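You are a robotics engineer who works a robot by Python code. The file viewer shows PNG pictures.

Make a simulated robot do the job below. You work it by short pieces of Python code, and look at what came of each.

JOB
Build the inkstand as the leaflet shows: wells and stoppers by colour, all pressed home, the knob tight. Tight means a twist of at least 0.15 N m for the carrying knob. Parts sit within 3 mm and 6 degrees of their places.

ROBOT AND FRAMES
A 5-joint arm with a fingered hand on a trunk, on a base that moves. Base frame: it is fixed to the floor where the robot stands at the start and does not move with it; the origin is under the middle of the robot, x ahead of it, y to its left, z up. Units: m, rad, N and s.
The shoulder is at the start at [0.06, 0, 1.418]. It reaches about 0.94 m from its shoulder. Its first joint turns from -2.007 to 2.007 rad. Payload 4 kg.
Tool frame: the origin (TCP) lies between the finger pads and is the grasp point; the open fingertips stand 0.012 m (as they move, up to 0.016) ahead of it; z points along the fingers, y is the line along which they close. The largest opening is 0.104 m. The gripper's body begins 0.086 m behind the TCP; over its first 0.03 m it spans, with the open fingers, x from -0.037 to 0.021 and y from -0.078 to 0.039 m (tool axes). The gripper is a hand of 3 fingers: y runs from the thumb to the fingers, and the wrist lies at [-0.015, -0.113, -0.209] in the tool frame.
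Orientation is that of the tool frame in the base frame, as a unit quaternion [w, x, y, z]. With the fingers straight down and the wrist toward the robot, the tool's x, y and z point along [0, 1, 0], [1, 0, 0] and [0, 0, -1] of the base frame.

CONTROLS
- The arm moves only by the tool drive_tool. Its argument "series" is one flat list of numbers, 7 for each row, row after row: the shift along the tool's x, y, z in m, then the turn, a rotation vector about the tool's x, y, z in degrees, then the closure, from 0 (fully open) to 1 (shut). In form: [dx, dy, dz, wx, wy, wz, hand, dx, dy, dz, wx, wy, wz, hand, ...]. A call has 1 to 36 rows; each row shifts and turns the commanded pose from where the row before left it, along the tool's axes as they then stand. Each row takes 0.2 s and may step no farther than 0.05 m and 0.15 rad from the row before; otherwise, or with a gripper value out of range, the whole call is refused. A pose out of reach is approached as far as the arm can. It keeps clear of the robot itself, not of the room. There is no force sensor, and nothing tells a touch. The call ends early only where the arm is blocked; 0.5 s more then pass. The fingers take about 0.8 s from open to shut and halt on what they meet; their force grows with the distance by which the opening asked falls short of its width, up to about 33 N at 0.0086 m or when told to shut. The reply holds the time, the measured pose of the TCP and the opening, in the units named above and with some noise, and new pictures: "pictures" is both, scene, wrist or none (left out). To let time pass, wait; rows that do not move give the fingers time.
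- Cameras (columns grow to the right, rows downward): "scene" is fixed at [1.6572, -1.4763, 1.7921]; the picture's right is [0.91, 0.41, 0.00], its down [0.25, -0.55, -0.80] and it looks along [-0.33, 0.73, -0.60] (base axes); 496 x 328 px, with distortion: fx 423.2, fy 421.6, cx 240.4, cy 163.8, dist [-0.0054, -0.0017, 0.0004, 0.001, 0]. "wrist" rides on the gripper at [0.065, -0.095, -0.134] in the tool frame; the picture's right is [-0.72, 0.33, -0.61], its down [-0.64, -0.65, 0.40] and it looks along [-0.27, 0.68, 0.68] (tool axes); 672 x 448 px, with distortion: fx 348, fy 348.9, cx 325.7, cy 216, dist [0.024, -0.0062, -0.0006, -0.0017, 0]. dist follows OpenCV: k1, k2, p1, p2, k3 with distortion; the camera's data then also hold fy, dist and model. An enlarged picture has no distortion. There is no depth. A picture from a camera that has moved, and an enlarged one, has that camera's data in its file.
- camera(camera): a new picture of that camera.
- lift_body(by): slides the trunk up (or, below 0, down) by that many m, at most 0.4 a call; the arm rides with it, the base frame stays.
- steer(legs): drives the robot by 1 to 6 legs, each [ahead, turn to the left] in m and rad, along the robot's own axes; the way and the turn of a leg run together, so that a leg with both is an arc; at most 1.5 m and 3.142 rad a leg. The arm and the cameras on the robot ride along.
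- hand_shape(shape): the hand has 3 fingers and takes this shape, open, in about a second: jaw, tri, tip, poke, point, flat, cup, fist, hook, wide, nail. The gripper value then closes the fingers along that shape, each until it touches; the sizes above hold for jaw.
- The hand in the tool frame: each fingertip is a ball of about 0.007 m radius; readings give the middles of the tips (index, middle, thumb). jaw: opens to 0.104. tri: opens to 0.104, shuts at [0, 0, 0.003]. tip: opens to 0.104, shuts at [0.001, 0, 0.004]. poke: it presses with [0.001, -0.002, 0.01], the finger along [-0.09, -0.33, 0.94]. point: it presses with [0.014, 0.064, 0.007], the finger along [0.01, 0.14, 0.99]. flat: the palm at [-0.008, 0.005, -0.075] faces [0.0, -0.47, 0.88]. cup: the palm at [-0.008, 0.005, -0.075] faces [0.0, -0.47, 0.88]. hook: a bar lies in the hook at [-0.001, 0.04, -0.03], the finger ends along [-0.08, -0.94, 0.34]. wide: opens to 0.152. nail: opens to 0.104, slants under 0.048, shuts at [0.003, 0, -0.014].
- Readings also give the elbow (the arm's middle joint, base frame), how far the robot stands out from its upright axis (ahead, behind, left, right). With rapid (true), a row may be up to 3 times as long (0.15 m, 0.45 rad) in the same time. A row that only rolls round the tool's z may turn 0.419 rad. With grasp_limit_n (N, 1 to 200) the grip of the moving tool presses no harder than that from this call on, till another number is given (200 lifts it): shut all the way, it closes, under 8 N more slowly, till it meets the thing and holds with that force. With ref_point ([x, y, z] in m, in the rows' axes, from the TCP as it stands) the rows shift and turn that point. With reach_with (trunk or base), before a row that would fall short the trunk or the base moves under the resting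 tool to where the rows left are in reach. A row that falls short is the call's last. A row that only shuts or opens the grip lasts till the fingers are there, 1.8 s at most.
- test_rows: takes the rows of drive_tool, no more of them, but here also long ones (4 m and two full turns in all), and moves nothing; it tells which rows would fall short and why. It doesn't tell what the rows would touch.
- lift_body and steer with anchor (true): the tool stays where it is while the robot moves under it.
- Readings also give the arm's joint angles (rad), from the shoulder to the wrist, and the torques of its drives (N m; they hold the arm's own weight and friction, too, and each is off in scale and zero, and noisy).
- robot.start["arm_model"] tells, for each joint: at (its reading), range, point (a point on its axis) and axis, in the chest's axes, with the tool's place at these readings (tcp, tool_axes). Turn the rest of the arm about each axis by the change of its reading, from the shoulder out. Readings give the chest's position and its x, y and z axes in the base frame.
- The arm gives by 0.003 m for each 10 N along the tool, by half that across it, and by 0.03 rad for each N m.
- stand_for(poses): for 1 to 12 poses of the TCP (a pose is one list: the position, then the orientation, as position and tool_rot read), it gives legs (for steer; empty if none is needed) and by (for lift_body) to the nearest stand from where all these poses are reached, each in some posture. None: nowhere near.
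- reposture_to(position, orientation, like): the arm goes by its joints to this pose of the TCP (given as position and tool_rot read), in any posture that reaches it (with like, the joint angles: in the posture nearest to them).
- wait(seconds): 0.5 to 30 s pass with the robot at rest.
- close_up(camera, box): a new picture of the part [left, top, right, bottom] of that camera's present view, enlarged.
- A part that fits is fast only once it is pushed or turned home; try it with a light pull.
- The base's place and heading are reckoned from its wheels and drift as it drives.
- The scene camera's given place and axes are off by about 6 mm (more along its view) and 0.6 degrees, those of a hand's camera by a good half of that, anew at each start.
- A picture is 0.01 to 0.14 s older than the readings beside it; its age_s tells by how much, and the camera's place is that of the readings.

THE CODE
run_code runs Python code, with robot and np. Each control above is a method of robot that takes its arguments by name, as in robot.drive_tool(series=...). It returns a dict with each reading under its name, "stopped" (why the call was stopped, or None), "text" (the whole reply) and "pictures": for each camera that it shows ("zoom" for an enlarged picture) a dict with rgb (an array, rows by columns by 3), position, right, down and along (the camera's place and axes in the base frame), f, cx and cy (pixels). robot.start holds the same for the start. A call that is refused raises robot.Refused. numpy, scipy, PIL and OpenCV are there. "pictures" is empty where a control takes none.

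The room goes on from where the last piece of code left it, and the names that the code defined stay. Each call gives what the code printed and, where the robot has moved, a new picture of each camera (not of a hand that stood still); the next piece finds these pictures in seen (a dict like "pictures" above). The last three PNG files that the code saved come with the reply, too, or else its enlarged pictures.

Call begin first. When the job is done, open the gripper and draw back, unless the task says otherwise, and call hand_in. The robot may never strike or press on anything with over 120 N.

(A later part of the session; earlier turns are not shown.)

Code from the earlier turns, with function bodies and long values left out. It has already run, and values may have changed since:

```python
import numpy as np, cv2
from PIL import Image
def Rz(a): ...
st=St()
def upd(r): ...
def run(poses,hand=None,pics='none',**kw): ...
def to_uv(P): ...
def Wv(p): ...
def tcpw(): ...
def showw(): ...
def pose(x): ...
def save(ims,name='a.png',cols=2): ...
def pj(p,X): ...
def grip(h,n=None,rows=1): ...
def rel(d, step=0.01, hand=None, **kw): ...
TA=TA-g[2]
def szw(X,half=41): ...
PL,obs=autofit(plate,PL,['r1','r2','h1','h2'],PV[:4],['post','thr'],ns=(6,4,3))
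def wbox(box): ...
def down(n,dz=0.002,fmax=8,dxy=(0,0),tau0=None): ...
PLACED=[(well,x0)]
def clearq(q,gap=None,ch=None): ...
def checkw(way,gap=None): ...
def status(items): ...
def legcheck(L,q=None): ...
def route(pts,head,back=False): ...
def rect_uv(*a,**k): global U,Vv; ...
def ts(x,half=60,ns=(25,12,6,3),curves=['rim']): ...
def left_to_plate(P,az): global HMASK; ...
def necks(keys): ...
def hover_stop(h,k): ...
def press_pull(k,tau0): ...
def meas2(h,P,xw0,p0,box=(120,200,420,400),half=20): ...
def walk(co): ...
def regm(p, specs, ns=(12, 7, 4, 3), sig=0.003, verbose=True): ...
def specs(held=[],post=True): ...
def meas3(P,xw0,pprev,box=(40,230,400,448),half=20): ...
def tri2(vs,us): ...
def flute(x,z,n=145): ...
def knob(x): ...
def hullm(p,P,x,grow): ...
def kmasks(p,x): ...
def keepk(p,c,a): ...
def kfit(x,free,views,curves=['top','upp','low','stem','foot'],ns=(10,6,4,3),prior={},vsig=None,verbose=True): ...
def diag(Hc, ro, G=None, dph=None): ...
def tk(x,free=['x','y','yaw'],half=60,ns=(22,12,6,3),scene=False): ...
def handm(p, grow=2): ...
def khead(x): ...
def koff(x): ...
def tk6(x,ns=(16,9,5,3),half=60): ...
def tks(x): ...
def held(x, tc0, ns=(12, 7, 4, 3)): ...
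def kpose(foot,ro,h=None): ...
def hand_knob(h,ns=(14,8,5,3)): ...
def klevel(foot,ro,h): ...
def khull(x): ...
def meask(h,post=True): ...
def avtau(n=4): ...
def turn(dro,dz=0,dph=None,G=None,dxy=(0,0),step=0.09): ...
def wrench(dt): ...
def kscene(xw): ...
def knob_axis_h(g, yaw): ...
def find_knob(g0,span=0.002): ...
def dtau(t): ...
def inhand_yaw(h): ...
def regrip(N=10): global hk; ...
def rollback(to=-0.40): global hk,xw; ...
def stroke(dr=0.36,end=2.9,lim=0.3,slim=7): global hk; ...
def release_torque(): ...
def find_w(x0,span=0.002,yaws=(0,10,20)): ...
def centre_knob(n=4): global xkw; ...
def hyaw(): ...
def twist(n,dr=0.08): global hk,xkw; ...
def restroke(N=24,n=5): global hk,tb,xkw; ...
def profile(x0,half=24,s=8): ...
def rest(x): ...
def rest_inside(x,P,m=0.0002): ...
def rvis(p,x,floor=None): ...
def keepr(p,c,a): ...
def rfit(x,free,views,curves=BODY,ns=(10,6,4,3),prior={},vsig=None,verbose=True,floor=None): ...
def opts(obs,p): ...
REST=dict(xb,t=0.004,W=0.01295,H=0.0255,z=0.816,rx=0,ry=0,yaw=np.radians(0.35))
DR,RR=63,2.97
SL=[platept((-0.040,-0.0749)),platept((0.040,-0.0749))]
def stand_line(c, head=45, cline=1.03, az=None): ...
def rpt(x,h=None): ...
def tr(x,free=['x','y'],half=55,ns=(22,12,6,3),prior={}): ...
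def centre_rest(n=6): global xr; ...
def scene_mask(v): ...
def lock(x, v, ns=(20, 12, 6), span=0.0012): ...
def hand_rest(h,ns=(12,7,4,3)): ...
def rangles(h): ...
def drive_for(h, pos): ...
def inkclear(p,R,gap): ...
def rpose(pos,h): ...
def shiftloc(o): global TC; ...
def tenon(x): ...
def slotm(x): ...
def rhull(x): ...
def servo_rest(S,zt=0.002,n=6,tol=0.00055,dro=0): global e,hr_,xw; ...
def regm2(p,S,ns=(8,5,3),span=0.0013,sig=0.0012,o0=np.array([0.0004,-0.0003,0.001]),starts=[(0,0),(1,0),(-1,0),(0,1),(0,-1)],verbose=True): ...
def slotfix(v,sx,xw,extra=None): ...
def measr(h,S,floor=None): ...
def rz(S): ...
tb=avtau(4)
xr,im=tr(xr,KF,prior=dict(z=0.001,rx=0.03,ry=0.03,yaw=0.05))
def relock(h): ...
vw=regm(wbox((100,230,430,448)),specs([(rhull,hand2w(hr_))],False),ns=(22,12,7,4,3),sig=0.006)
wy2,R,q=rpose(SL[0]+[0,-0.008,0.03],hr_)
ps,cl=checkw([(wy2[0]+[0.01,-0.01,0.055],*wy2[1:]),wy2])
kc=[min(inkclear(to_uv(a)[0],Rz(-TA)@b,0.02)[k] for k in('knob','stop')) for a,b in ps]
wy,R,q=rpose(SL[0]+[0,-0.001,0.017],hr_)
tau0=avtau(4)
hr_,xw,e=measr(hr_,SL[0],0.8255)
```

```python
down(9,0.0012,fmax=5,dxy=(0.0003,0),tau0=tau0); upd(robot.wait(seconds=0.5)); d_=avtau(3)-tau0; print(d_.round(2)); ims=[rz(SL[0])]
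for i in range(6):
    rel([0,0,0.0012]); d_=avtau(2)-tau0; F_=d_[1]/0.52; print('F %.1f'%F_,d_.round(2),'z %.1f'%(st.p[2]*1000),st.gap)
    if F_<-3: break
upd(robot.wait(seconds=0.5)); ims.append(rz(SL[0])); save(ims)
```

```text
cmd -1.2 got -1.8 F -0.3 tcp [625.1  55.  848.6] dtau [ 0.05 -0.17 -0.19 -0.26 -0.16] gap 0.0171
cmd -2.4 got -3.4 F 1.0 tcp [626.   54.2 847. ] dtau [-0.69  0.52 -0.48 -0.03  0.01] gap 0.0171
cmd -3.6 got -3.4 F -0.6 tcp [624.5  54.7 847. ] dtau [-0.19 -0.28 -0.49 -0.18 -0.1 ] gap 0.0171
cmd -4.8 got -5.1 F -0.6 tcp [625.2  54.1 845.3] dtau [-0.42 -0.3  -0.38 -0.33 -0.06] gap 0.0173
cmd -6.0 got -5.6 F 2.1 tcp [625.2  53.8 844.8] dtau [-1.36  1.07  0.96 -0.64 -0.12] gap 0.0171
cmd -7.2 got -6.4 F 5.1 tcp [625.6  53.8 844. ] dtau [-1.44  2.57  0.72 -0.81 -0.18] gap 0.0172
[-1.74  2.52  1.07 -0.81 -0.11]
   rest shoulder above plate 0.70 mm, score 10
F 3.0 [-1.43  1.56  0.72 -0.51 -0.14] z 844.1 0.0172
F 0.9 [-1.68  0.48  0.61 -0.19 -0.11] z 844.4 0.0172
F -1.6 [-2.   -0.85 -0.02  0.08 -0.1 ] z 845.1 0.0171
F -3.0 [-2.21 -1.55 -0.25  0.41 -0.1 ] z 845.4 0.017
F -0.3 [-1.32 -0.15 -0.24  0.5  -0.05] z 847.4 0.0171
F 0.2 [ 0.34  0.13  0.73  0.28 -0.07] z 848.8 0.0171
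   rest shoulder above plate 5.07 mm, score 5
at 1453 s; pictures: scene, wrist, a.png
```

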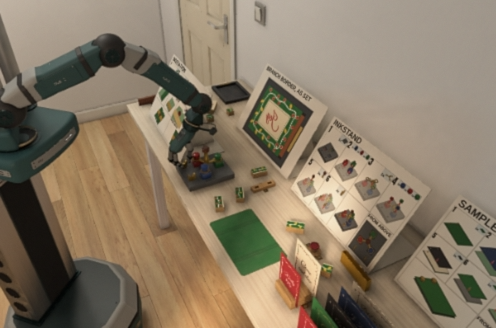

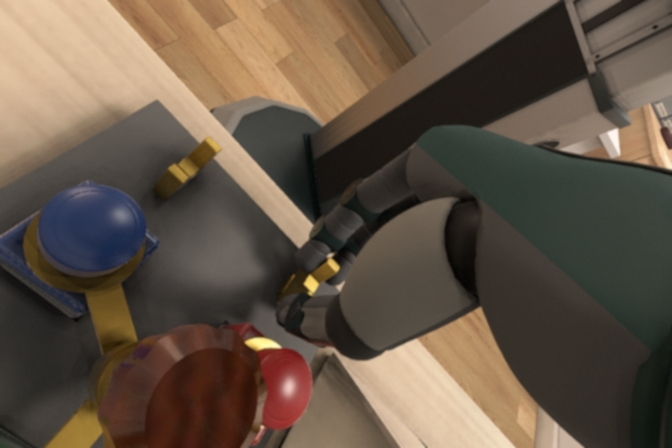

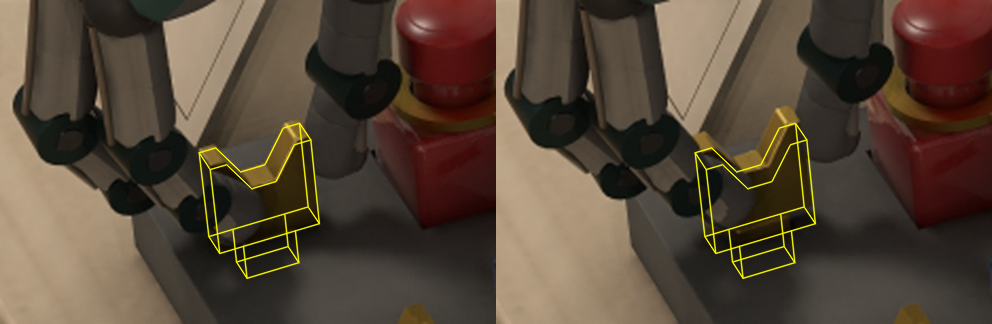

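```python
down(9,0.0012,fmax=5,dxy=(-0.0003,-0.0003),tau0=tau0); upd(robot.wait(seconds=0.5)); ims=[rz(SL[0])]
rel([0,0,0.0012]); grip(0.79,7); rel([0,-0.0015,0]); grip(0.735,7); upd(robot.wait(seconds=0.5)); print(st.gap,(avtau(3)-tau0).round(2)); ims.append(rz(SL[0]))
rel([0,-0.003,0.035],0.005); upd(robot.wait(seconds=0.5)); ims.append(rz(SL[0])); save(ims,cols=3)
```

```text
cmd -1.2 got 0.2 F -0.2 tcp [625.3  53.3 848.9] dtau [-0.32 -0.12  0.74  0.21  0.05] gap 0.0171
cmd -2.4 got -1.5 F 1.2 tcp [626.1  53.7 847.2] dtau [ 0.24  0.61  0.36  0.29 -0.04] gap 0.0171
cmd -3.6 got -2.4 F 2.7 tcp [625.4  53.5 846.3] dtau [-0.06  1.36  1.09  0.42 -0.02] gap 0.0168
cmd -4.8 got -4.5 F 1.1 tcp [625.   54.  844.2] dtau [0.2  0.53 0.99 0.25 0.  ] gap 0.0168
cmd -6.0 got -4.9 F 3.6 tcp [624.9  54.2 843.8] dtau [-0.1   1.79  0.58 -0.01  0.03] gap 0.0168
cmd -7.2 got -5.0 F 4.0 tcp [624.9  54.3 843.7] dtau [ 0.16  2.    1.25 -0.23 -0.03] gap 0.0168
cmd -8.4 got -5.5 F 8.4 tcp [625.3  54.9 843.2] dtau [-0.07  4.21  1.72 -0.84  0.01] gap 0.0174
   rest shoulder above plate 0.54 mm, score 9
0.0278 [-0.06  0.22  0.26 -0.07  0.  ]
   rest shoulder above plate 0.67 mm, score 13
   rest shoulder above plate 0.62 mm, score 11
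at 1463 s; pictures: scene, wrist, a.png
```

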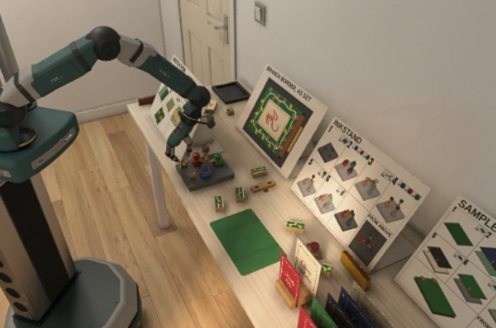

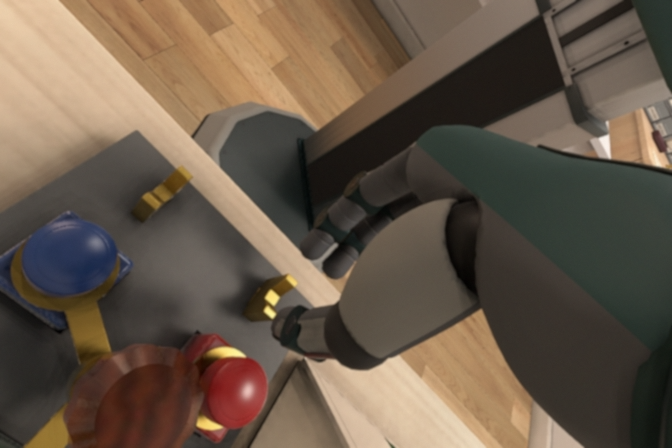

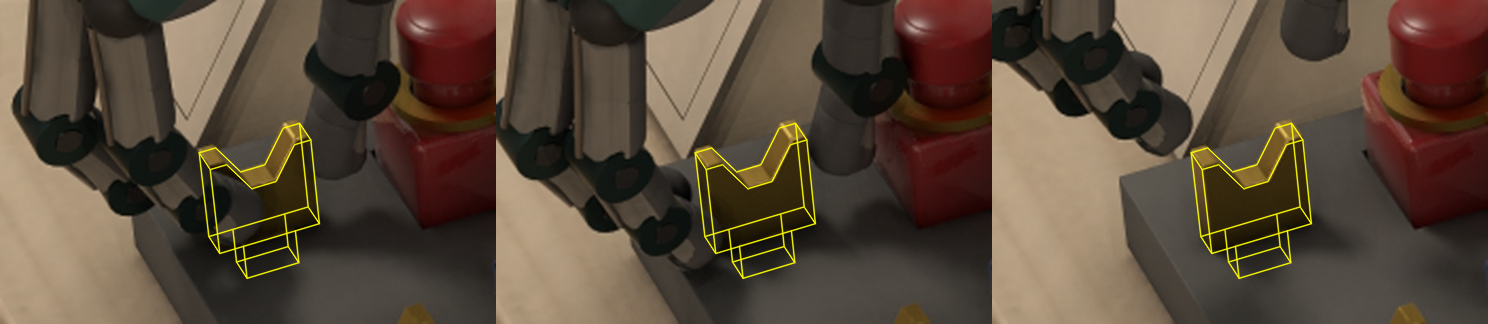

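```python
PLACED.append((rhull,dict(REST,x=SL[0][0],y=SL[0][1],z=SL[0][2],yaw=PL['yaw'],rx=0,ry=0)))
p_=tcpw()[0]; ps,cl=checkw([([p_[0]+0.005,0.03,0.93],70,RR),([0.67,0.0,0.95],70,RR)]); assert cl[0]>0.03; run(ps)
r_=upd(robot.hand_shape(shape='poke')); st.hand=0.0; grip(0.0,200); upd(robot.wait(seconds=0.5)); print(st.tips,st.gap); showw()
save([profile(0.0,30,7)],'a.png')
```

```text
clear [0.0612 0.0858]
[[ 0.0019 -0.0011  0.0033]
 [-0.0089 -0.0033 -0.0475]
 [ 0.0063 -0.0036 -0.0406]] 0.0002
tcp [0.6707 0.0032 0.9502] yaw_y -91.04 z [-0.0994  0.0804 -0.9918] q [-0.6    0.82   1.524  1.37   2.957] gap 0.0002 tau [  0.19 -20.36  -7.36   0.73  -0.01] chest z 1.1866
at 1467 s; pictures: scene, wrist, a.png
```

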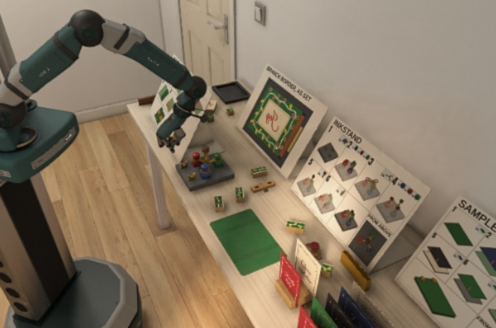

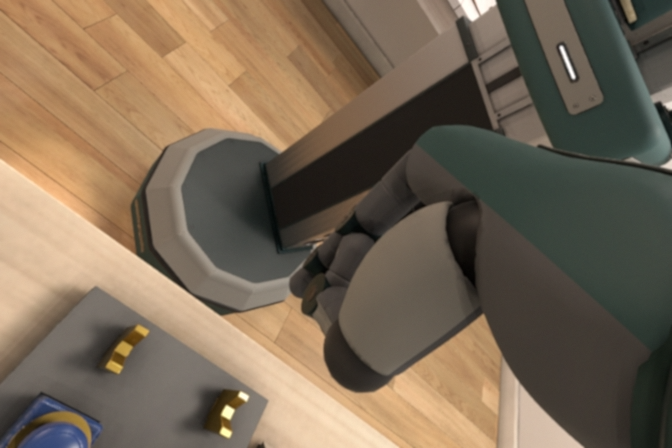

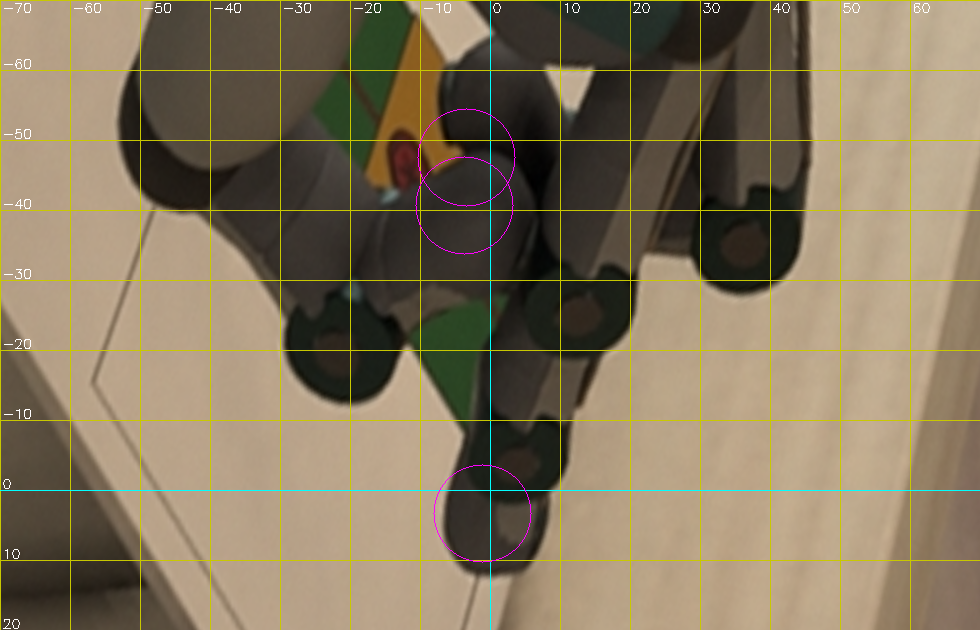

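```python
TIP=np.array([0.0015,-0.0012,0.0033]); DP=70
def aim(S,hgt):
    x=dict(REST,x=S[0],y=S[1],z=S[2]+0.0004,yaw=PL['yaw'],rx=0,ry=0)
    wy,R,q=diag(S+[0,0,0.0247+0.03],RR,TIP,DP); ps,cl=checkw([(wy[0]+[0,-0.01,0.02],DP,RR),wy],0.02); assert cl[0]>0.025; run(ps); upd(robot.wait(seconds=0.5))
    x,im=tr(x,ns=(25,12,6)); assert tr.sc>30 and np.hypot(x['x']-S[0],x['y']-S[1])<0.004
    c=pose(x)[1]+[0,0,0.0247]; wy,R,q=diag(c+[0,0,hgt],RR,TIP,DP); rel(wy[0]-tcpw()[0],0.006); upd(robot.wait(seconds=0.5))
    p,R=tcpw(); print('tip - notch mm',((p+R@TIP-c)*1000).round(1),clearq(st.q,0.02)); return c,im
c_,im=aim(SL[0],0.008); s_=szw(SL[0]+[0,0.01,0.04],22); w_=wbox((220,220,380,340)); save([im,s_['rgb'],w_['rgb']])
```

```text
clear [0.0383 0.066 ]
   rest [623.2  52.3 825.3] [0.3 0.  0. ] grip point in tool [ 6.  -4.1 39.3] cost 0.10 n 170
tip - notch mm [-0.1  2.1 10.3] (np.float64(0.028412916214634973), 50, np.float64(0.04656969303102687))
at 1470 s; pictures: scene, wrist, a.png
```

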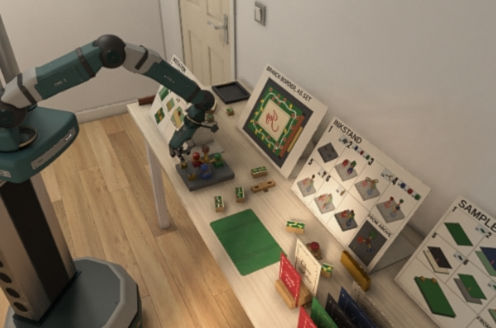

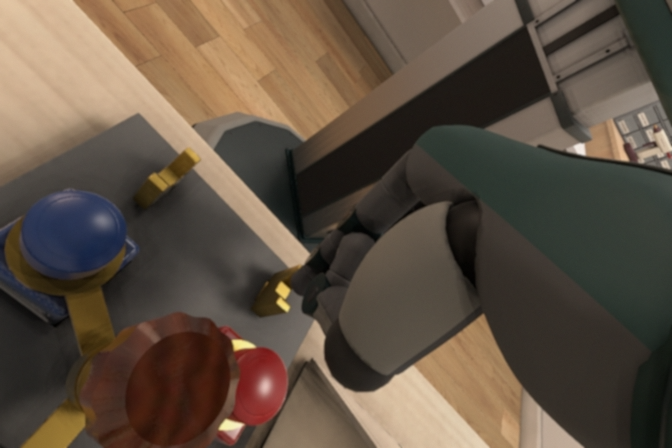

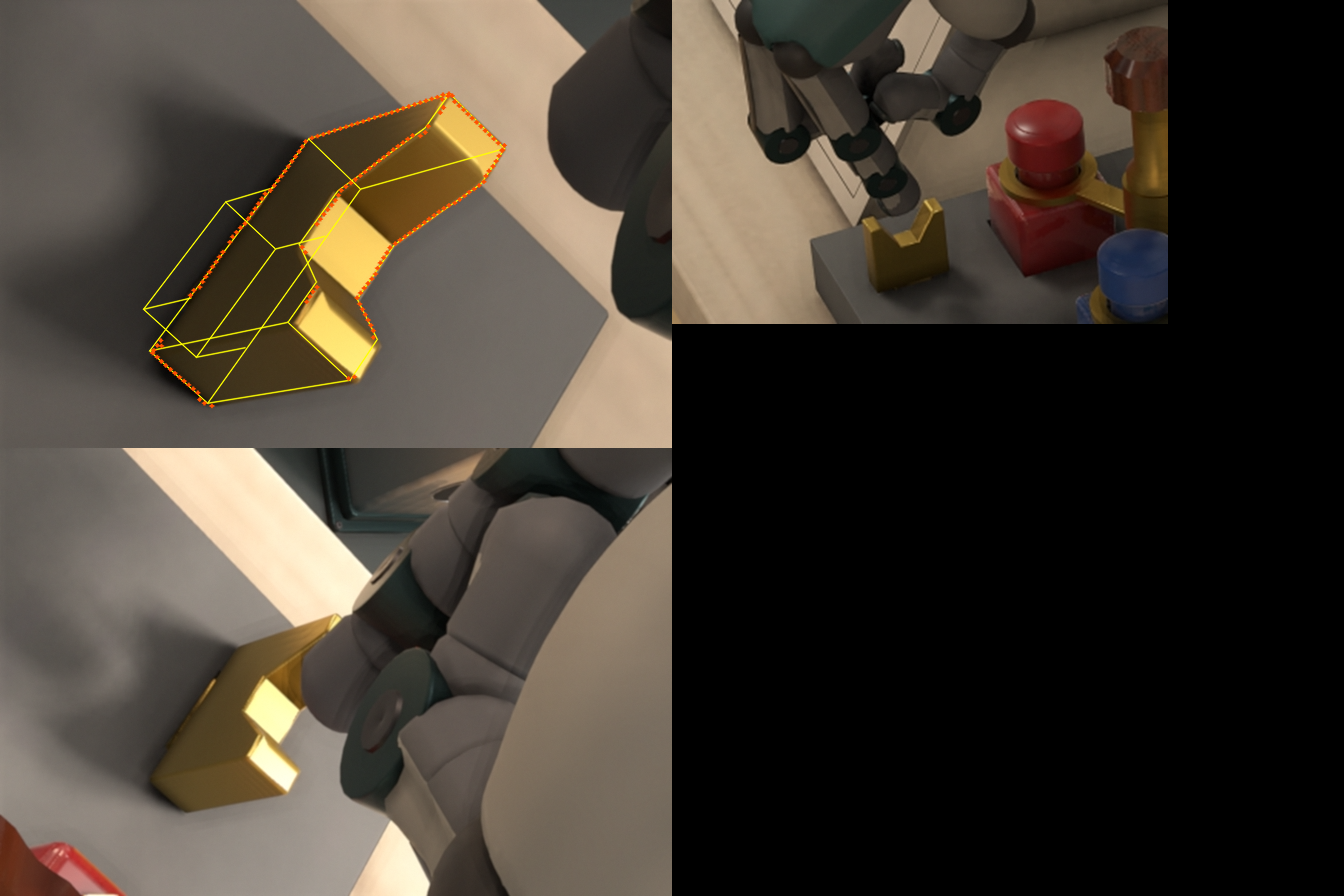

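```python
tau0=avtau(4); rel([0,-0.001,-0.005],0.003)
down(16,0.0015,fmax=19,tau0=tau0); upd(robot.wait(seconds=1.0)); print((avtau(3)-tau0).round(2),st.tips[0]); s_=szw(SL[0]+[0,0.005,0.03],16); save([s_['rgb']])
```

```text
cmd -1.5 got -0.4 F -0.5 tcp [622.9  51.3 856.8] dtau [-0.39 -0.26 -0.16 -0.14 -0.  ] gap 0.0002
cmd -3.0 got -2.6 F 0.6 tcp [622.   51.1 854.6] dtau [ 0.2   0.28 -0.7  -0.12 -0.01] gap 0.0002
cmd -4.5 got -4.0 F 0.2 tcp [621.8  49.9 853.2] dtau [-0.66  0.1   0.23 -0.02  0.03] gap 0.0002
cmd -6.0 got -4.0 F 0.8 tcp [621.5  50.1 853.2] dtau [-0.57  0.41  0.04  0.05  0.07] gap 0.0002
cmd -7.5 got -6.0 F 0.3 tcp [621.6  51.9 851.2] dtau [-0.68  0.13  0.38 -0.01  0.06] gap 0.0002
cmd -9.0 got -6.4 F 4.8 tcp [622.1  51.8 850.8] dtau [ 0.72  2.39  1.34 -0.36  0.06] gap 0.0002
cmd -10.5 got -6.6 F 7.1 tcp [622.7  49.7 850.6] dtau [-0.74  3.53  1.95 -1.2  -0.05] gap 0.0002
cmd -12.0 got -6.1 F 11.8 tcp [622.5  50.  851.1] dtau [-2.51  5.87  2.32 -1.19 -0.14] gap 0.0002
cmd -13.5 got -6.6 F 15.0 tcp [622.4  49.5 850.6] dtau [-5.19  7.46  3.84 -1.75 -0.38] gap 0.0002
cmd -15.0 got -6.4 F 19.7 tcp [622.6  52.1 850.8] dtau [-6.27  9.81  4.56 -1.85 -0.4 ] gap 0.0002
[-4.42 10.28  5.09 -1.47 -0.35] [ 0.0019 -0.0011  0.0021]
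at 1480 s; pictures: scene, wrist, a.png
```

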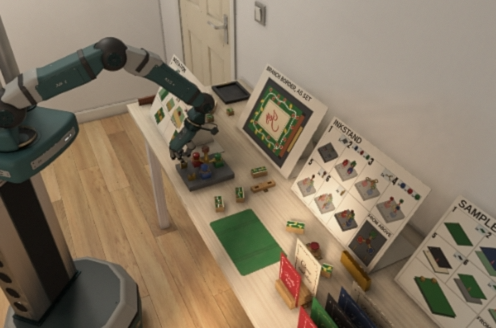

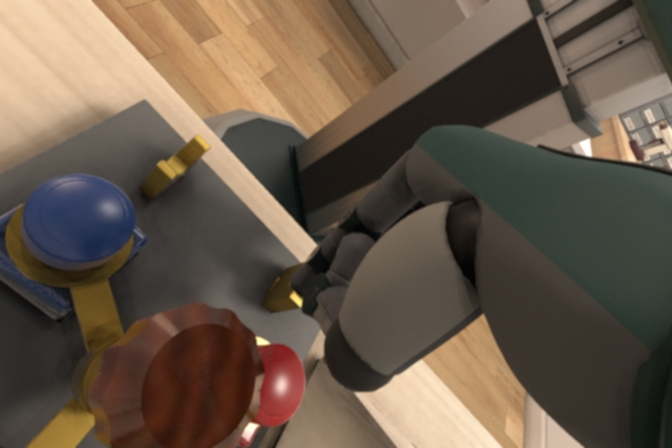

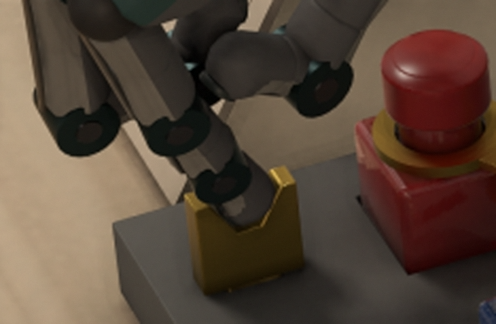

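```python
hk=knob_axis_h(TIP,0); print(wrench(avtau(3)-tau0).round(1))
rel([0,0,0.012],0.003); rel([0,-0.005,0.035],0.008); upd(robot.wait(seconds=0.5)); ims=[rz(SL[0])]
ps,cl=checkw([(tcpw()[0]+[0.04,-0.025,0.015],DP,RR)]); run(ps)
c_,im=aim(SL[1],0.008); tau0=avtau(4); p_,R_=tcpw(); o_=p_+R_@TIP-c_; rel([-o_[0]*0.6,-o_[1]*0.6,-0.005],0.003)
down(16,0.0015,fmax=19,tau0=tau0); upd(robot.wait(seconds=1.0)); print(wrench(avtau(3)-tau0).round(1),st.tips[0]); s_=szw(SL[1]+[0,0.005,0.03],16); ims.append(s_['rgb'])
rel([0,0,0.012],0.003); rel([0,-0.005,0.035],0.008); upd(robot.wait(seconds=0.5)); ims.append(rz(SL[1])); save(ims,cols=3)
```

```text
[ 2.1 -0.7 18.8 -0.1  0.  -0. ]
   rest shoulder above plate 0.64 mm, score 13
clear [0.0682 0.0809]
clear [0.1093 0.0659]
   rest [704.2  51.7 825.3] [0.3 0.  0. ] grip point in tool [ 6.2  1.  43.5] cost 0.15 n 199
tip - notch mm [ 2.3 -1.9  7.9] (np.float64(0.11159195170530103), 42, np.float64(0.04348313503809298))
cmd -1.5 got -0.9 F 0.6 tcp [703.   50.8 854.3] dtau [ 0.77  0.32  0.13  0.14 -0.1 ] gap 0.0002
cmd -3.0 got -3.1 F -1.0 tcp [702.8  51.2 852.1] dtau [ 0.63 -0.5   0.72 -0.15 -0.05] gap 0.0002
cmd -4.5 got -3.7 F -0.4 tcp [703.5  50.8 851.5] dtau [ 0.06 -0.22  0.25 -0.01 -0.03] gap 0.0002
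cmd -6.0 got -4.2 F 5.0 tcp [703.6  51.4 851. ] dtau [-0.96  2.54  1.34 -0.22  0.02] gap 0.0002
cmd -7.5 got -5.2 F 7.3 tcp [702.8  50.7 850. ] dtau [-2.11  3.74  2.   -0.79 -0.07] gap 0.0002
cmd -9.0 got -5.1 F 11.2 tcp [702.9  50.4 850.1] dtau [ 0.8   5.72  2.85 -1.47 -0.03] gap 0.0002
cmd -10.5 got -5.3 F 14.3 tcp [702.9  50.8 849.9] dtau [ 2.33  7.29  2.96 -1.47 -0.04] gap 0.0002
cmd -12.0 got -5.1 F 17.5 tcp [703.   50.3 850.1] dtau [-0.19  8.93  4.28 -1.5   0.07] gap 0.0002
cmd -13.5 got -5.3 F 22.9 tcp [703.   50.7 849.9] dtau [-3.77 11.71  5.57 -2.19 -0.26] gap 0.0002
[15.  -0.1 22.5 -0.1  0.   0.3] [ 0.0019 -0.0003  0.0032]
   rest shoulder above plate 0.68 mm, score 10
at 1501 s; pictures: scene, wrist, a.png
```

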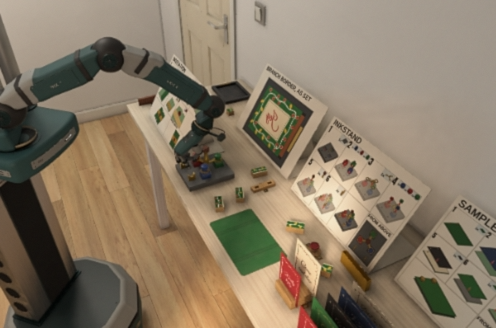

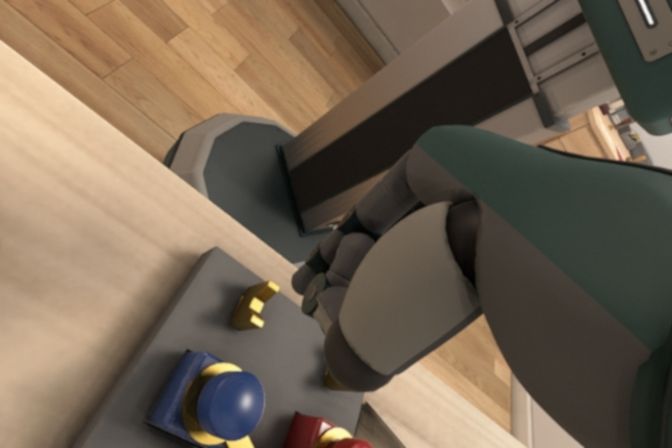

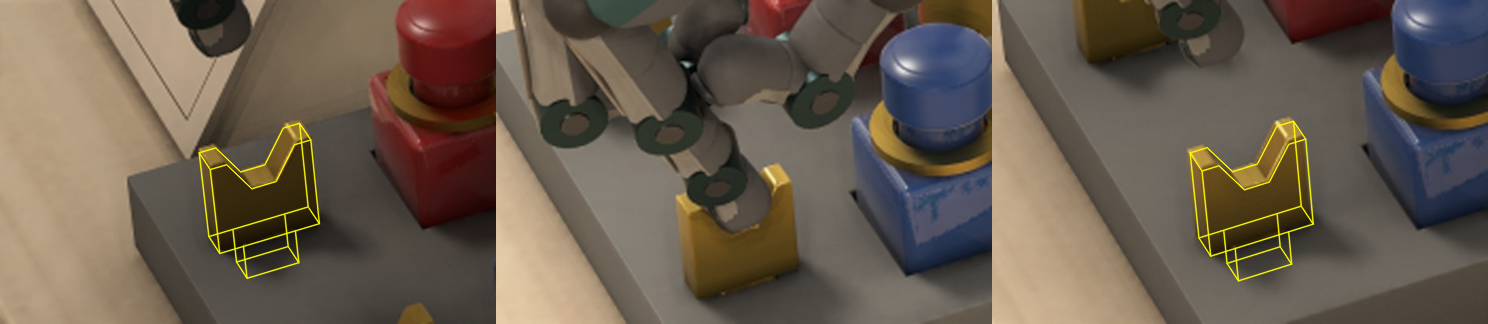

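```python
p_=tcpw()[0]; ps,cl=checkw([([0.68,0.005,0.95],DR+3,RR)],0.02); run(ps)
upd(robot.hand_shape(shape='jaw')); st.hand=0.0; grip(0.6,7); grip(0.71,7); print(st.gap)
GR=np.array([-0.0022,0.0012,0.0033]); DRT=65
def grab(S):
    global xr,tb
    x=dict(REST,x=S[0],y=S[1],z=S[2]+0.0004,yaw=PL['yaw'],rx=0,ry=0); wy,R,q=diag(rpt(x),RR,GR,DRT); print('yaw y %.1f'%(np.degrees(np.arctan2(R[1,1],R[0,1]))%360),inkclear(wy[0],R,st.gap))
    ps,cl=checkw([(wy[0]+[0,-0.02,0.07],DRT,RR),(wy[0]+[0,-0.005,0.032],DRT,RR)]); assert cl[0]>0.025; run(ps); upd(robot.wait(seconds=0.5)); xr,im=tr(x,ns=(25,12,6)); assert tr.sc>30
    for dz in (0.018,0.008):
        wy,R,q=diag(rpt(xr),RR,GR,DRT); rel(wy[0]+[0,-0.0005,dz]-tcpw()[0],0.006); upd(robot.wait(seconds=0.5)); xr,im=tr(xr); assert tr.sc>30
    centre_rest(4); assert np.abs(tr.g-GR).max()<0.0025
    tb=avtau(4); grip(0.77,7); grip(1.0,7); upd(robot.wait(seconds=0.8)); print(st.gap,wrench(avtau(3)-tb).round(1))
hk=knob_axis_h(GR,0); grab(SL[0]); save([rz(SL[0])])
```

```text
clear [0.1236 0.0921]
0.0299
yaw y 274.5 {'stop': -0.7, 'ring': 1.5, 'knob': 29.1, 'well': 1.5, 'plate': 3.0}
clear [0.0502 0.057 ]
   rest [621.7  52.3 825.3] [0.3 0.  0. ] grip point in tool [ 0.6  0.6 35. ] cost 0.11 n 203
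   rest [623.2  52.1 825.3] [0.3 0.  0. ] grip point in tool [ 0.5  4.7 23. ] cost 0.11 n 189
   rest [622.   52.  825.3] [0.3 0.  0. ] grip point in tool [-3.7  1.1 11.9] cost 0.11 n 165
   rest [623.1  50.6 825.3] [0.3 0.  0. ] grip point in tool [-0.2  2.8  1.9] cost 0.11 n 213
   rest [622.8  51.1 825.3] [0.3 0.  0. ] grip point in tool [-2.8  0.5  1.5] cost 0.13 n 195
   rest [624.3  52.  825.3] [0.3 0.  0. ] grip point in tool [0.5 1.4 4.2] cost 0.12 n 231
   rest [622.7  51.1 825.3] [0.3 0.  0. ] grip point in tool [-5.   2.6  4.6] cost 0.09 n 201
Traceback (most recent call last):
  File "code229", line 12, in <module>
    hk=knob_axis_h(GR,0); grab(SL[0]); save([rz(SL[0])])
                          ~~~~^^^^^^^
  File "code229", line 10, in grab
    centre_rest(4); assert np.abs(tr.g-GR).max()<0.0025
                           ^^^^^^^^^^^^^^^^^^^^^^^^^^^^
AssertionError
at 1514 s; pictures: scene, wrist, 2949_zoom.png, 2953_zoom.png, 2957_zoom.png
```

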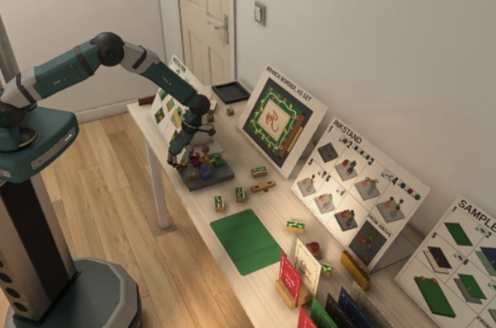

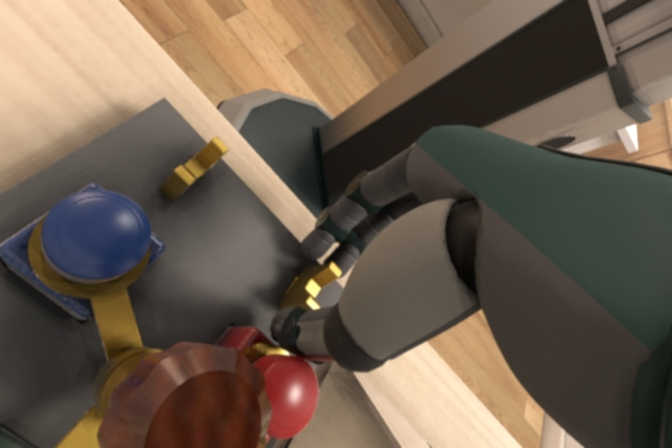

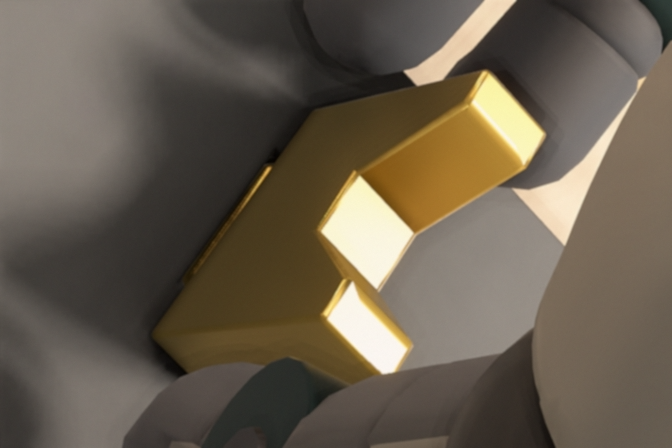

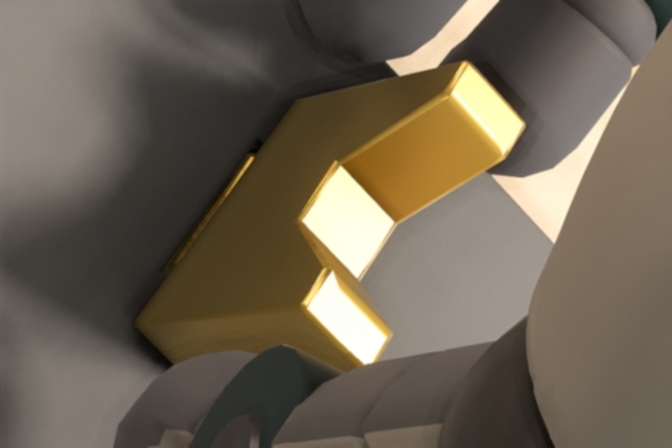

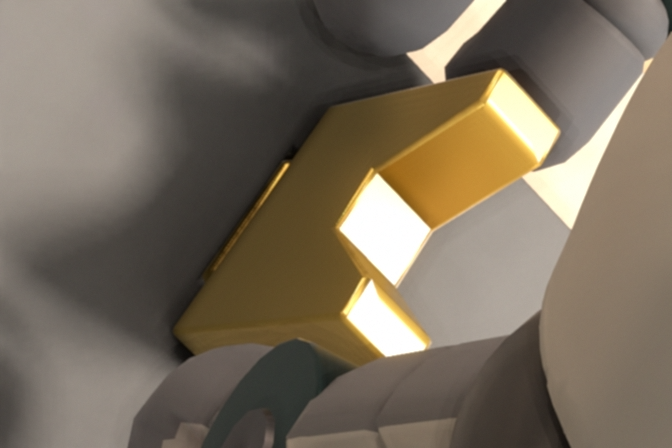

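```python
def centre_rest(n=7):
    global xr
    for it in range(n):
        w=tcpw()[1]@(tr.g-GR)
        if abs(w[0])<0.0011 and abs(w[1])<0.0014 and abs(w[2])<0.002: break
        rel(w*(1 if np.linalg.norm(w)>0.005 else 0.5),0.005); upd(robot.wait(seconds=0.5)); xr,im=tr(xr); assert tr.sc>30
def pulltest(S):
    ims=[rz(S)]; z0=st.p[2]; w=wrench(avtau(3)-tb)
    for i in range(8):
        rel([np.clip(w[0]*0.0001,-0.0005,0.0005),np.clip(w[1]*0.0001,-0.0005,0.0005),0.0012]); w=wrench(avtau(4)-tb); print('F',w[:3].round(1),'dz %.1f'%((st.p[2]-z0)*1000),st.gap)
        if w[2]<-5 or st.p[2]-z0>0.0035: break
    upd(robot.wait(seconds=0.5)); ims.append(rz(S)); return ims,w
centre_rest(); assert np.abs(tr.g-GR).max()<0.0025
tb=avtau(4); grip(0.77,8); grip(1.0,8); upd(robot.wait(seconds=0.8)); print(st.gap,wrench(avtau(3)-tb).round(1))
ims,w_=pulltest(SL[0]); save(ims)
```

```text
rest [622.3  50.7 825.3] [0.3 0.  0. ] grip point in tool [-3.1  3.3  2.5] cost 0.11 n 205
   rest [622.9  51.8 825.3] [0.3 0.  0. ] grip point in tool [-1.5 -0.1  3. ] cost 0.10 n 202
0.0205 [ 0.6  3.9  0.1 -0.   0.   0. ]
   rest shoulder above plate 0.64 mm, score 11
F [-0.1  4.4 -1.7] dz 2.4 0.0203
F [ 1.   2.9 -4.2] dz 2.8 0.0202
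F [ 0.7  2.8 -4.6] dz 2.6 0.0216
F [ 0.6 -0.3 -0.9] dz 3.7 0.022
   rest shoulder above plate 4.12 mm, score 7
at 1528 s; pictures: scene, wrist, a.png
```

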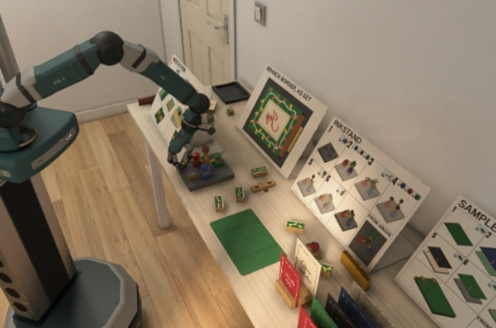

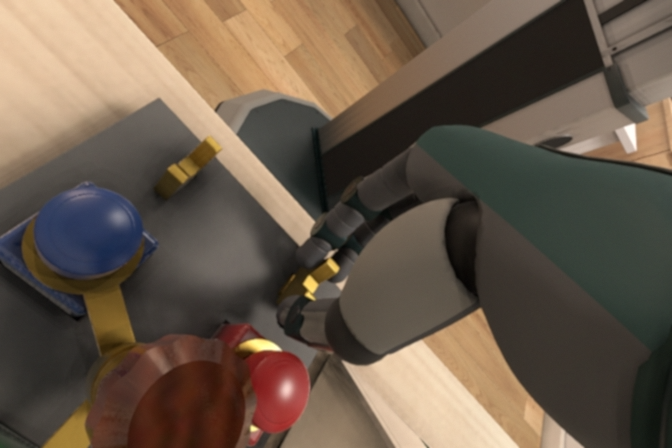

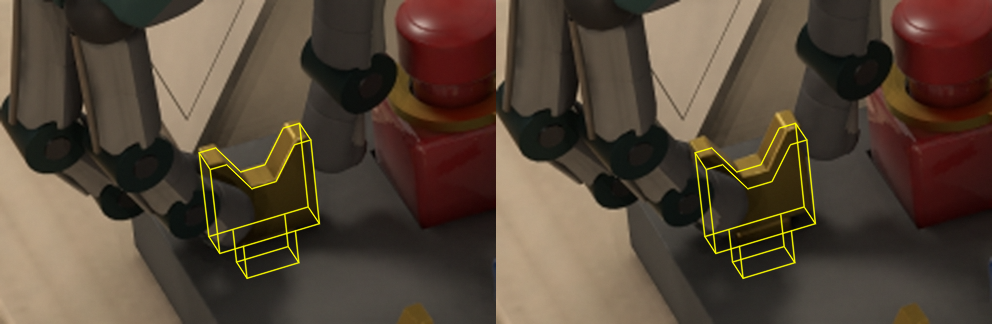

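```python
def horn(S,ref=None):
    # sub-pixel shift (mm: picture right, picture down) of the rest's back horn in the scene zoom
    ims=[szw(S+[0,0,0.018],13) for _ in range(3)]; v=ims[0]; v['off']=np.array([0.00065,0.0001,0.00175]); g=np.mean([a['rgb'].astype('f4') for a in ims],0); g=g[...,0]-g[...,2]; g=cv2.GaussianBlur(g,(0,0),1)
    u,w=pj(v,[S+[0,0.007,0.021]])[0].astype(int); sc=v['f']/np.linalg.norm(S-v['position'])/1000
    if ref is None: return g
    T_=ref[w-34:w+22,u-26:u+20]; m=cv2.matchTemplate(g[w-34-25:w+22+12,u-26-12:u+20+12],T_,cv2.TM_CCOEFF_NORMED); j,i=np.unravel_index(m.argmax(),m.shape)
    sp=lambda a,b,c:0.5*(a-c)/(a-2*b+c); j=int(np.clip(j,1,m.shape[0]-2)); i=int(np.clip(i,1,m.shape[1]-2))
    return np.round([(i-12+sp(*m[j,i-1:i+2]))/sc,(j-25+sp(*m[j-1:j+2,i]))/sc,m.max()],2)
ref0=horn(SL[0])
for i in range(9):
    rel([0,0,-0.0011]); w_=wrench(avtau(3)-tb); print('F',w_[:3].round(1),'horn',horn(SL[0],ref0))
    if w_[2]>5: break
rel([0,0,0.0015]); w_=wrench(avtau(3)-tb); print(w_[:3].round(1)); refL=horn(SL[0])
def rock(S,ref):
    for d in (0.002,-0.004,0.004,-0.002):
        rel([d,0,0],0.002); w=wrench(avtau(3)-tb); print('rock %+.0f'%(d*1000),'F',w[:3].round(1),'horn',horn(S,ref))
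rock(SL[0],refL)
```

```text
F [ 0.1 -0.3 -0.5] horn [-0.  0.  1.]
F [-0.5 -0.  -0.6] horn [0.22 1.51 0.99]
F [ 1.1  0.6 -0.4] horn [0.08 2.29 0.99]
F [-1.3  0.7  2.4] horn [0.58 2.83 0.98]
F [-1.   0.7  3.2] horn [0.66 2.73 0.98]
F [-1.9  1.2  4.5] horn [1.   2.91 0.98]
F [-3.   0.5  7.7] horn [1.   2.84 0.98]
[-2.2  0.8  4.9]
rock +2 F [-10.5   2.6   4.4] horn [0.17 0.42 0.99]
rock -4 F [3.6 2.4 3. ] horn [-1.   -0.79  0.98]
rock +4 F [-7.6  3.1  4. ] horn [-0.03  0.29  0.99]
rock -2 F [-2.5  2.3  3.7] horn [-0.18  0.24  0.99]
at 1541 s; pictures: scene, wrist, 3069_zoom.png, 3070_zoom.png, 3071_zoom.png
```

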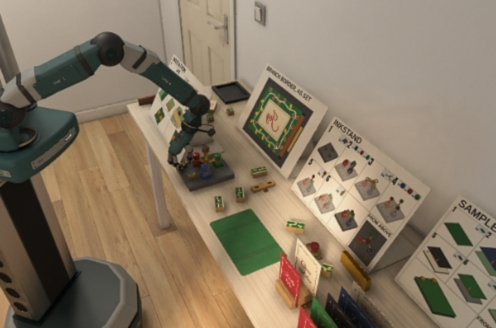

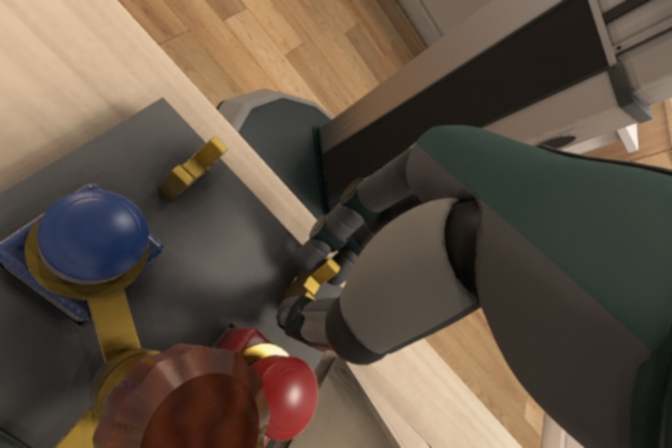

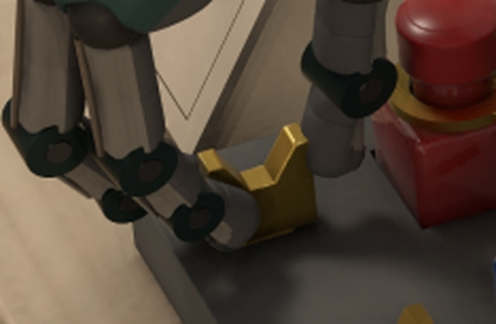

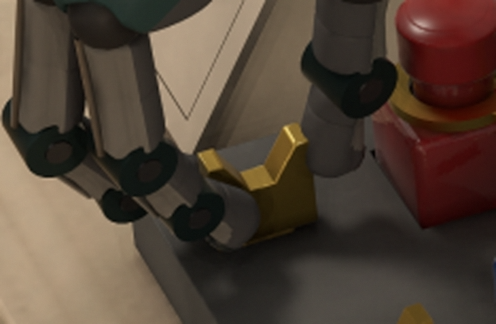

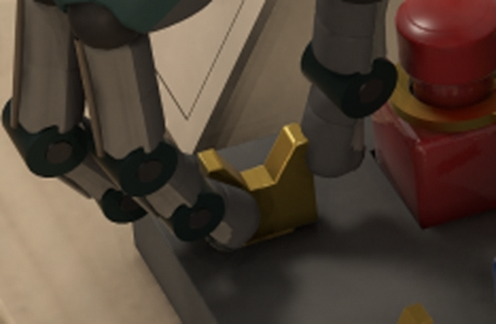

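```python
import inspect
showw()
```

```text
tcp [0.6261 0.0529 0.8434] yaw_y -85.74 z [-0.0882  0.1589 -0.9833] q [-0.705  1.079  1.347  1.199  2.972] gap 0.0205 tau [  1.11 -19.69  -5.31   0.76   0.12] chest z 1.1861
at 1541 s; pictures: none, as the robot has not moved
```

```python
rel([0,0,0.0012]); grip(0.79,7); rel([0,-0.0015,0]); grip(0.735,7); print(st.gap); rel([0,-0.003,0.035],0.005)
showw()
im=rz(SL[0]); save(im,'a.png') if False else None
ps,cl=checkw([([0.67,0.0,0.95],70,RR)]); print(cl)
```

```text
0.0283
tcp [0.6248 0.0482 0.8794] yaw_y -85.63 z [-0.0884  0.1588 -0.9833] q [-0.709  0.993  1.401  1.23   2.976] gap 0.0287 tau [ -0.38 -21.58  -6.7    0.71   0.07] chest z 1.1858
   rest shoulder above plate 0.30 mm, score 13
clear [0.0684 0.0783]
[0.0684 0.0783]
at 1545 s; pictures: scene, wrist, 3078_zoom.png
```

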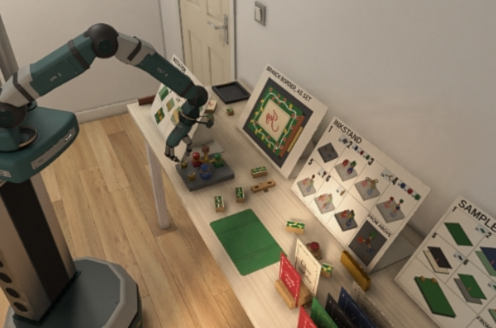

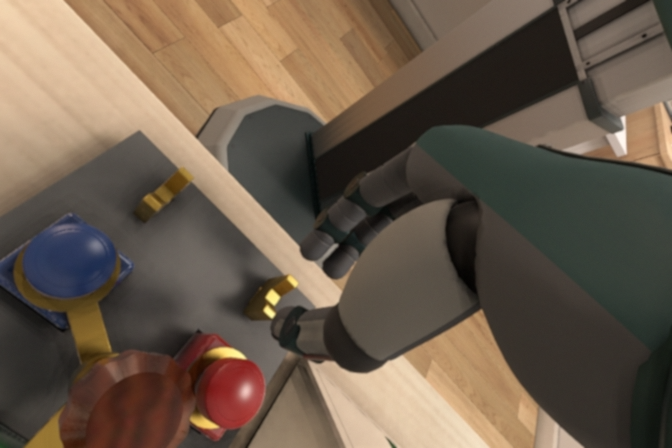

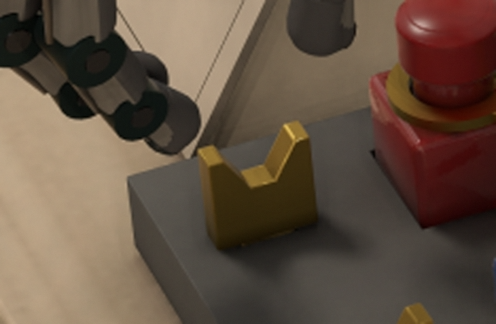

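```python
run(ps); showw()
ims=[robot.close_up(camera='scene',box=b)['pictures']['zoom']['rgb'] for b in ([290,112,380,200],[335,150,432,275],[285,165,375,250])]
for i,a in enumerate(ims): Image.fromarray(a).resize((a.shape[1]*2,a.shape[0]*2),Image.LANCZOS).save('l%d.png'%i)
```

```text
tcp [0.6726 0.0014 0.9493] yaw_y -91.29 z [-0.0974  0.0812 -0.9919] q [-0.597  0.817  1.532  1.365  2.958] gap 0.0287 tau [ -0.6  -19.96  -7.67   0.8    0.07] chest z 1.1857
at 1546 s; pictures: scene, wrist, l0.png, l1.png, l2.png
```

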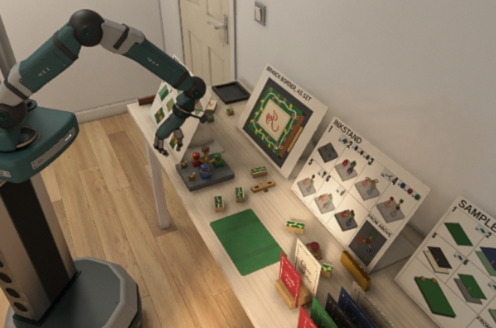

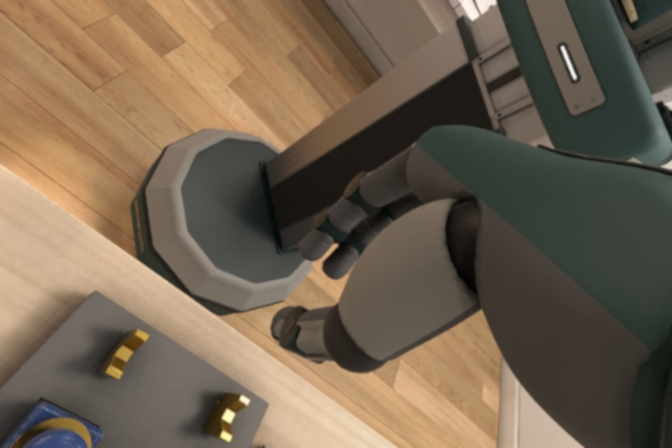

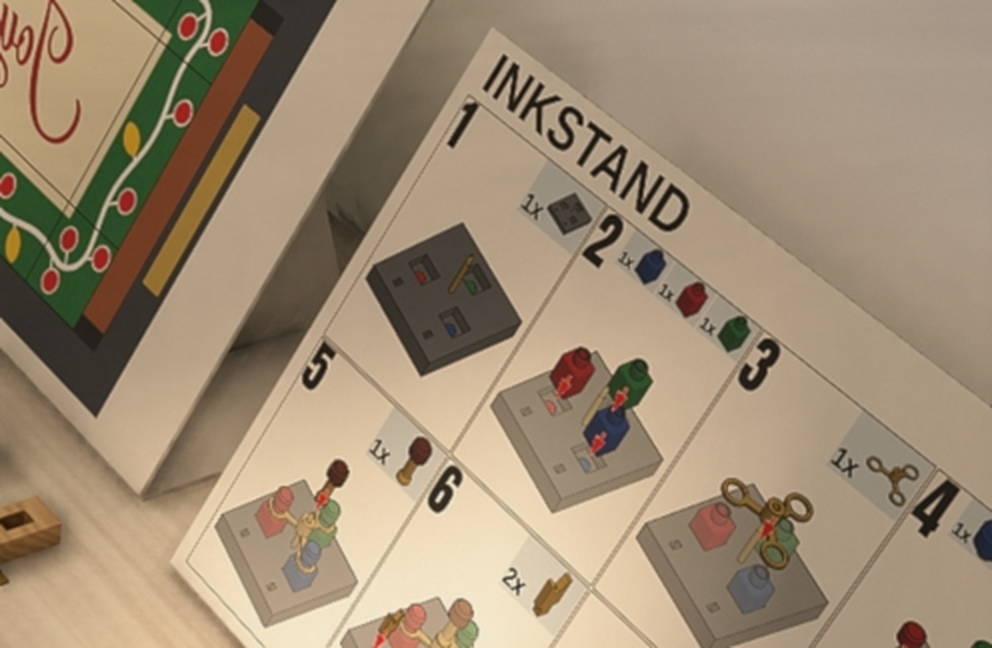

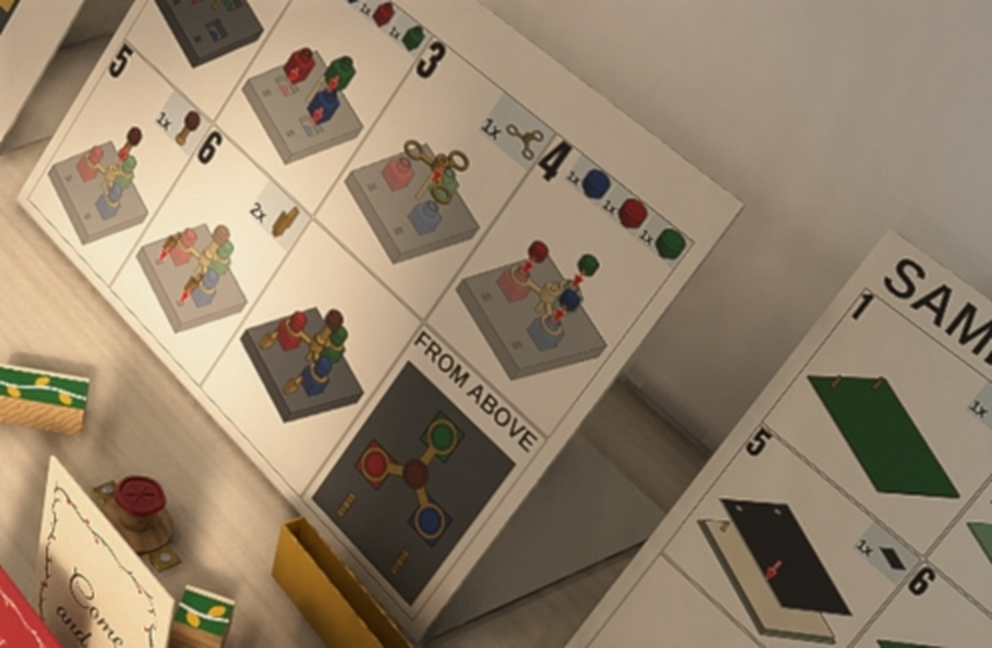

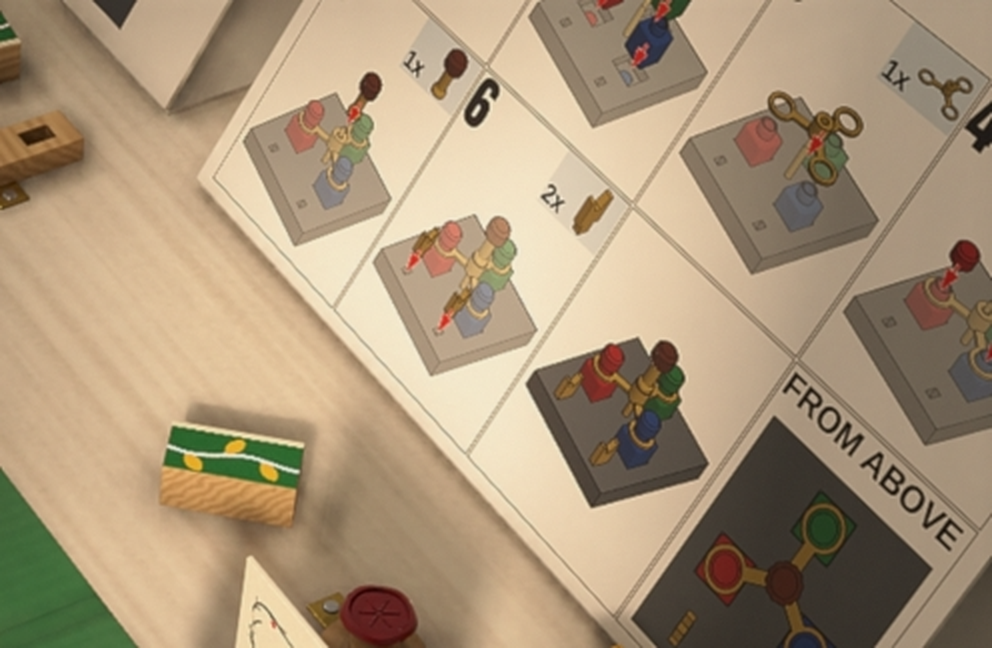

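```python
upd(robot.hand_shape(shape='poke')); st.hand=0.0; grip(0.0,200); showw()
c_,im=aim(SL[0],0.008); print(c_)
ref0=horn(SL[0])
save([im,szw(SL[0]+[0,0,0.018],13)['rgb']],'a.png',1)
```

```text
tcp [0.6717 0.002  0.9499] yaw_y -91.29 z [-0.0974  0.0812 -0.9919] q [-0.6    0.82   1.529  1.367  2.96 ] gap 0.0001 tau [ -0.18 -20.45  -7.62   0.74   0.05] chest z 1.1858
clear [0.0386 0.066 ]
   rest [623.2  52.4 825.3] [0.3 0.  0. ] grip point in tool [ 7.1 -4.1 42.1] cost 0.13 n 219
tip - notch mm [2.2 1.4 7.4] (np.float64(0.027387331699230216), 50, np.float64(0.04363949482201823))
[0.6232 0.0524 0.85  ]
at 1552 s; pictures: scene, wrist, a.png
```

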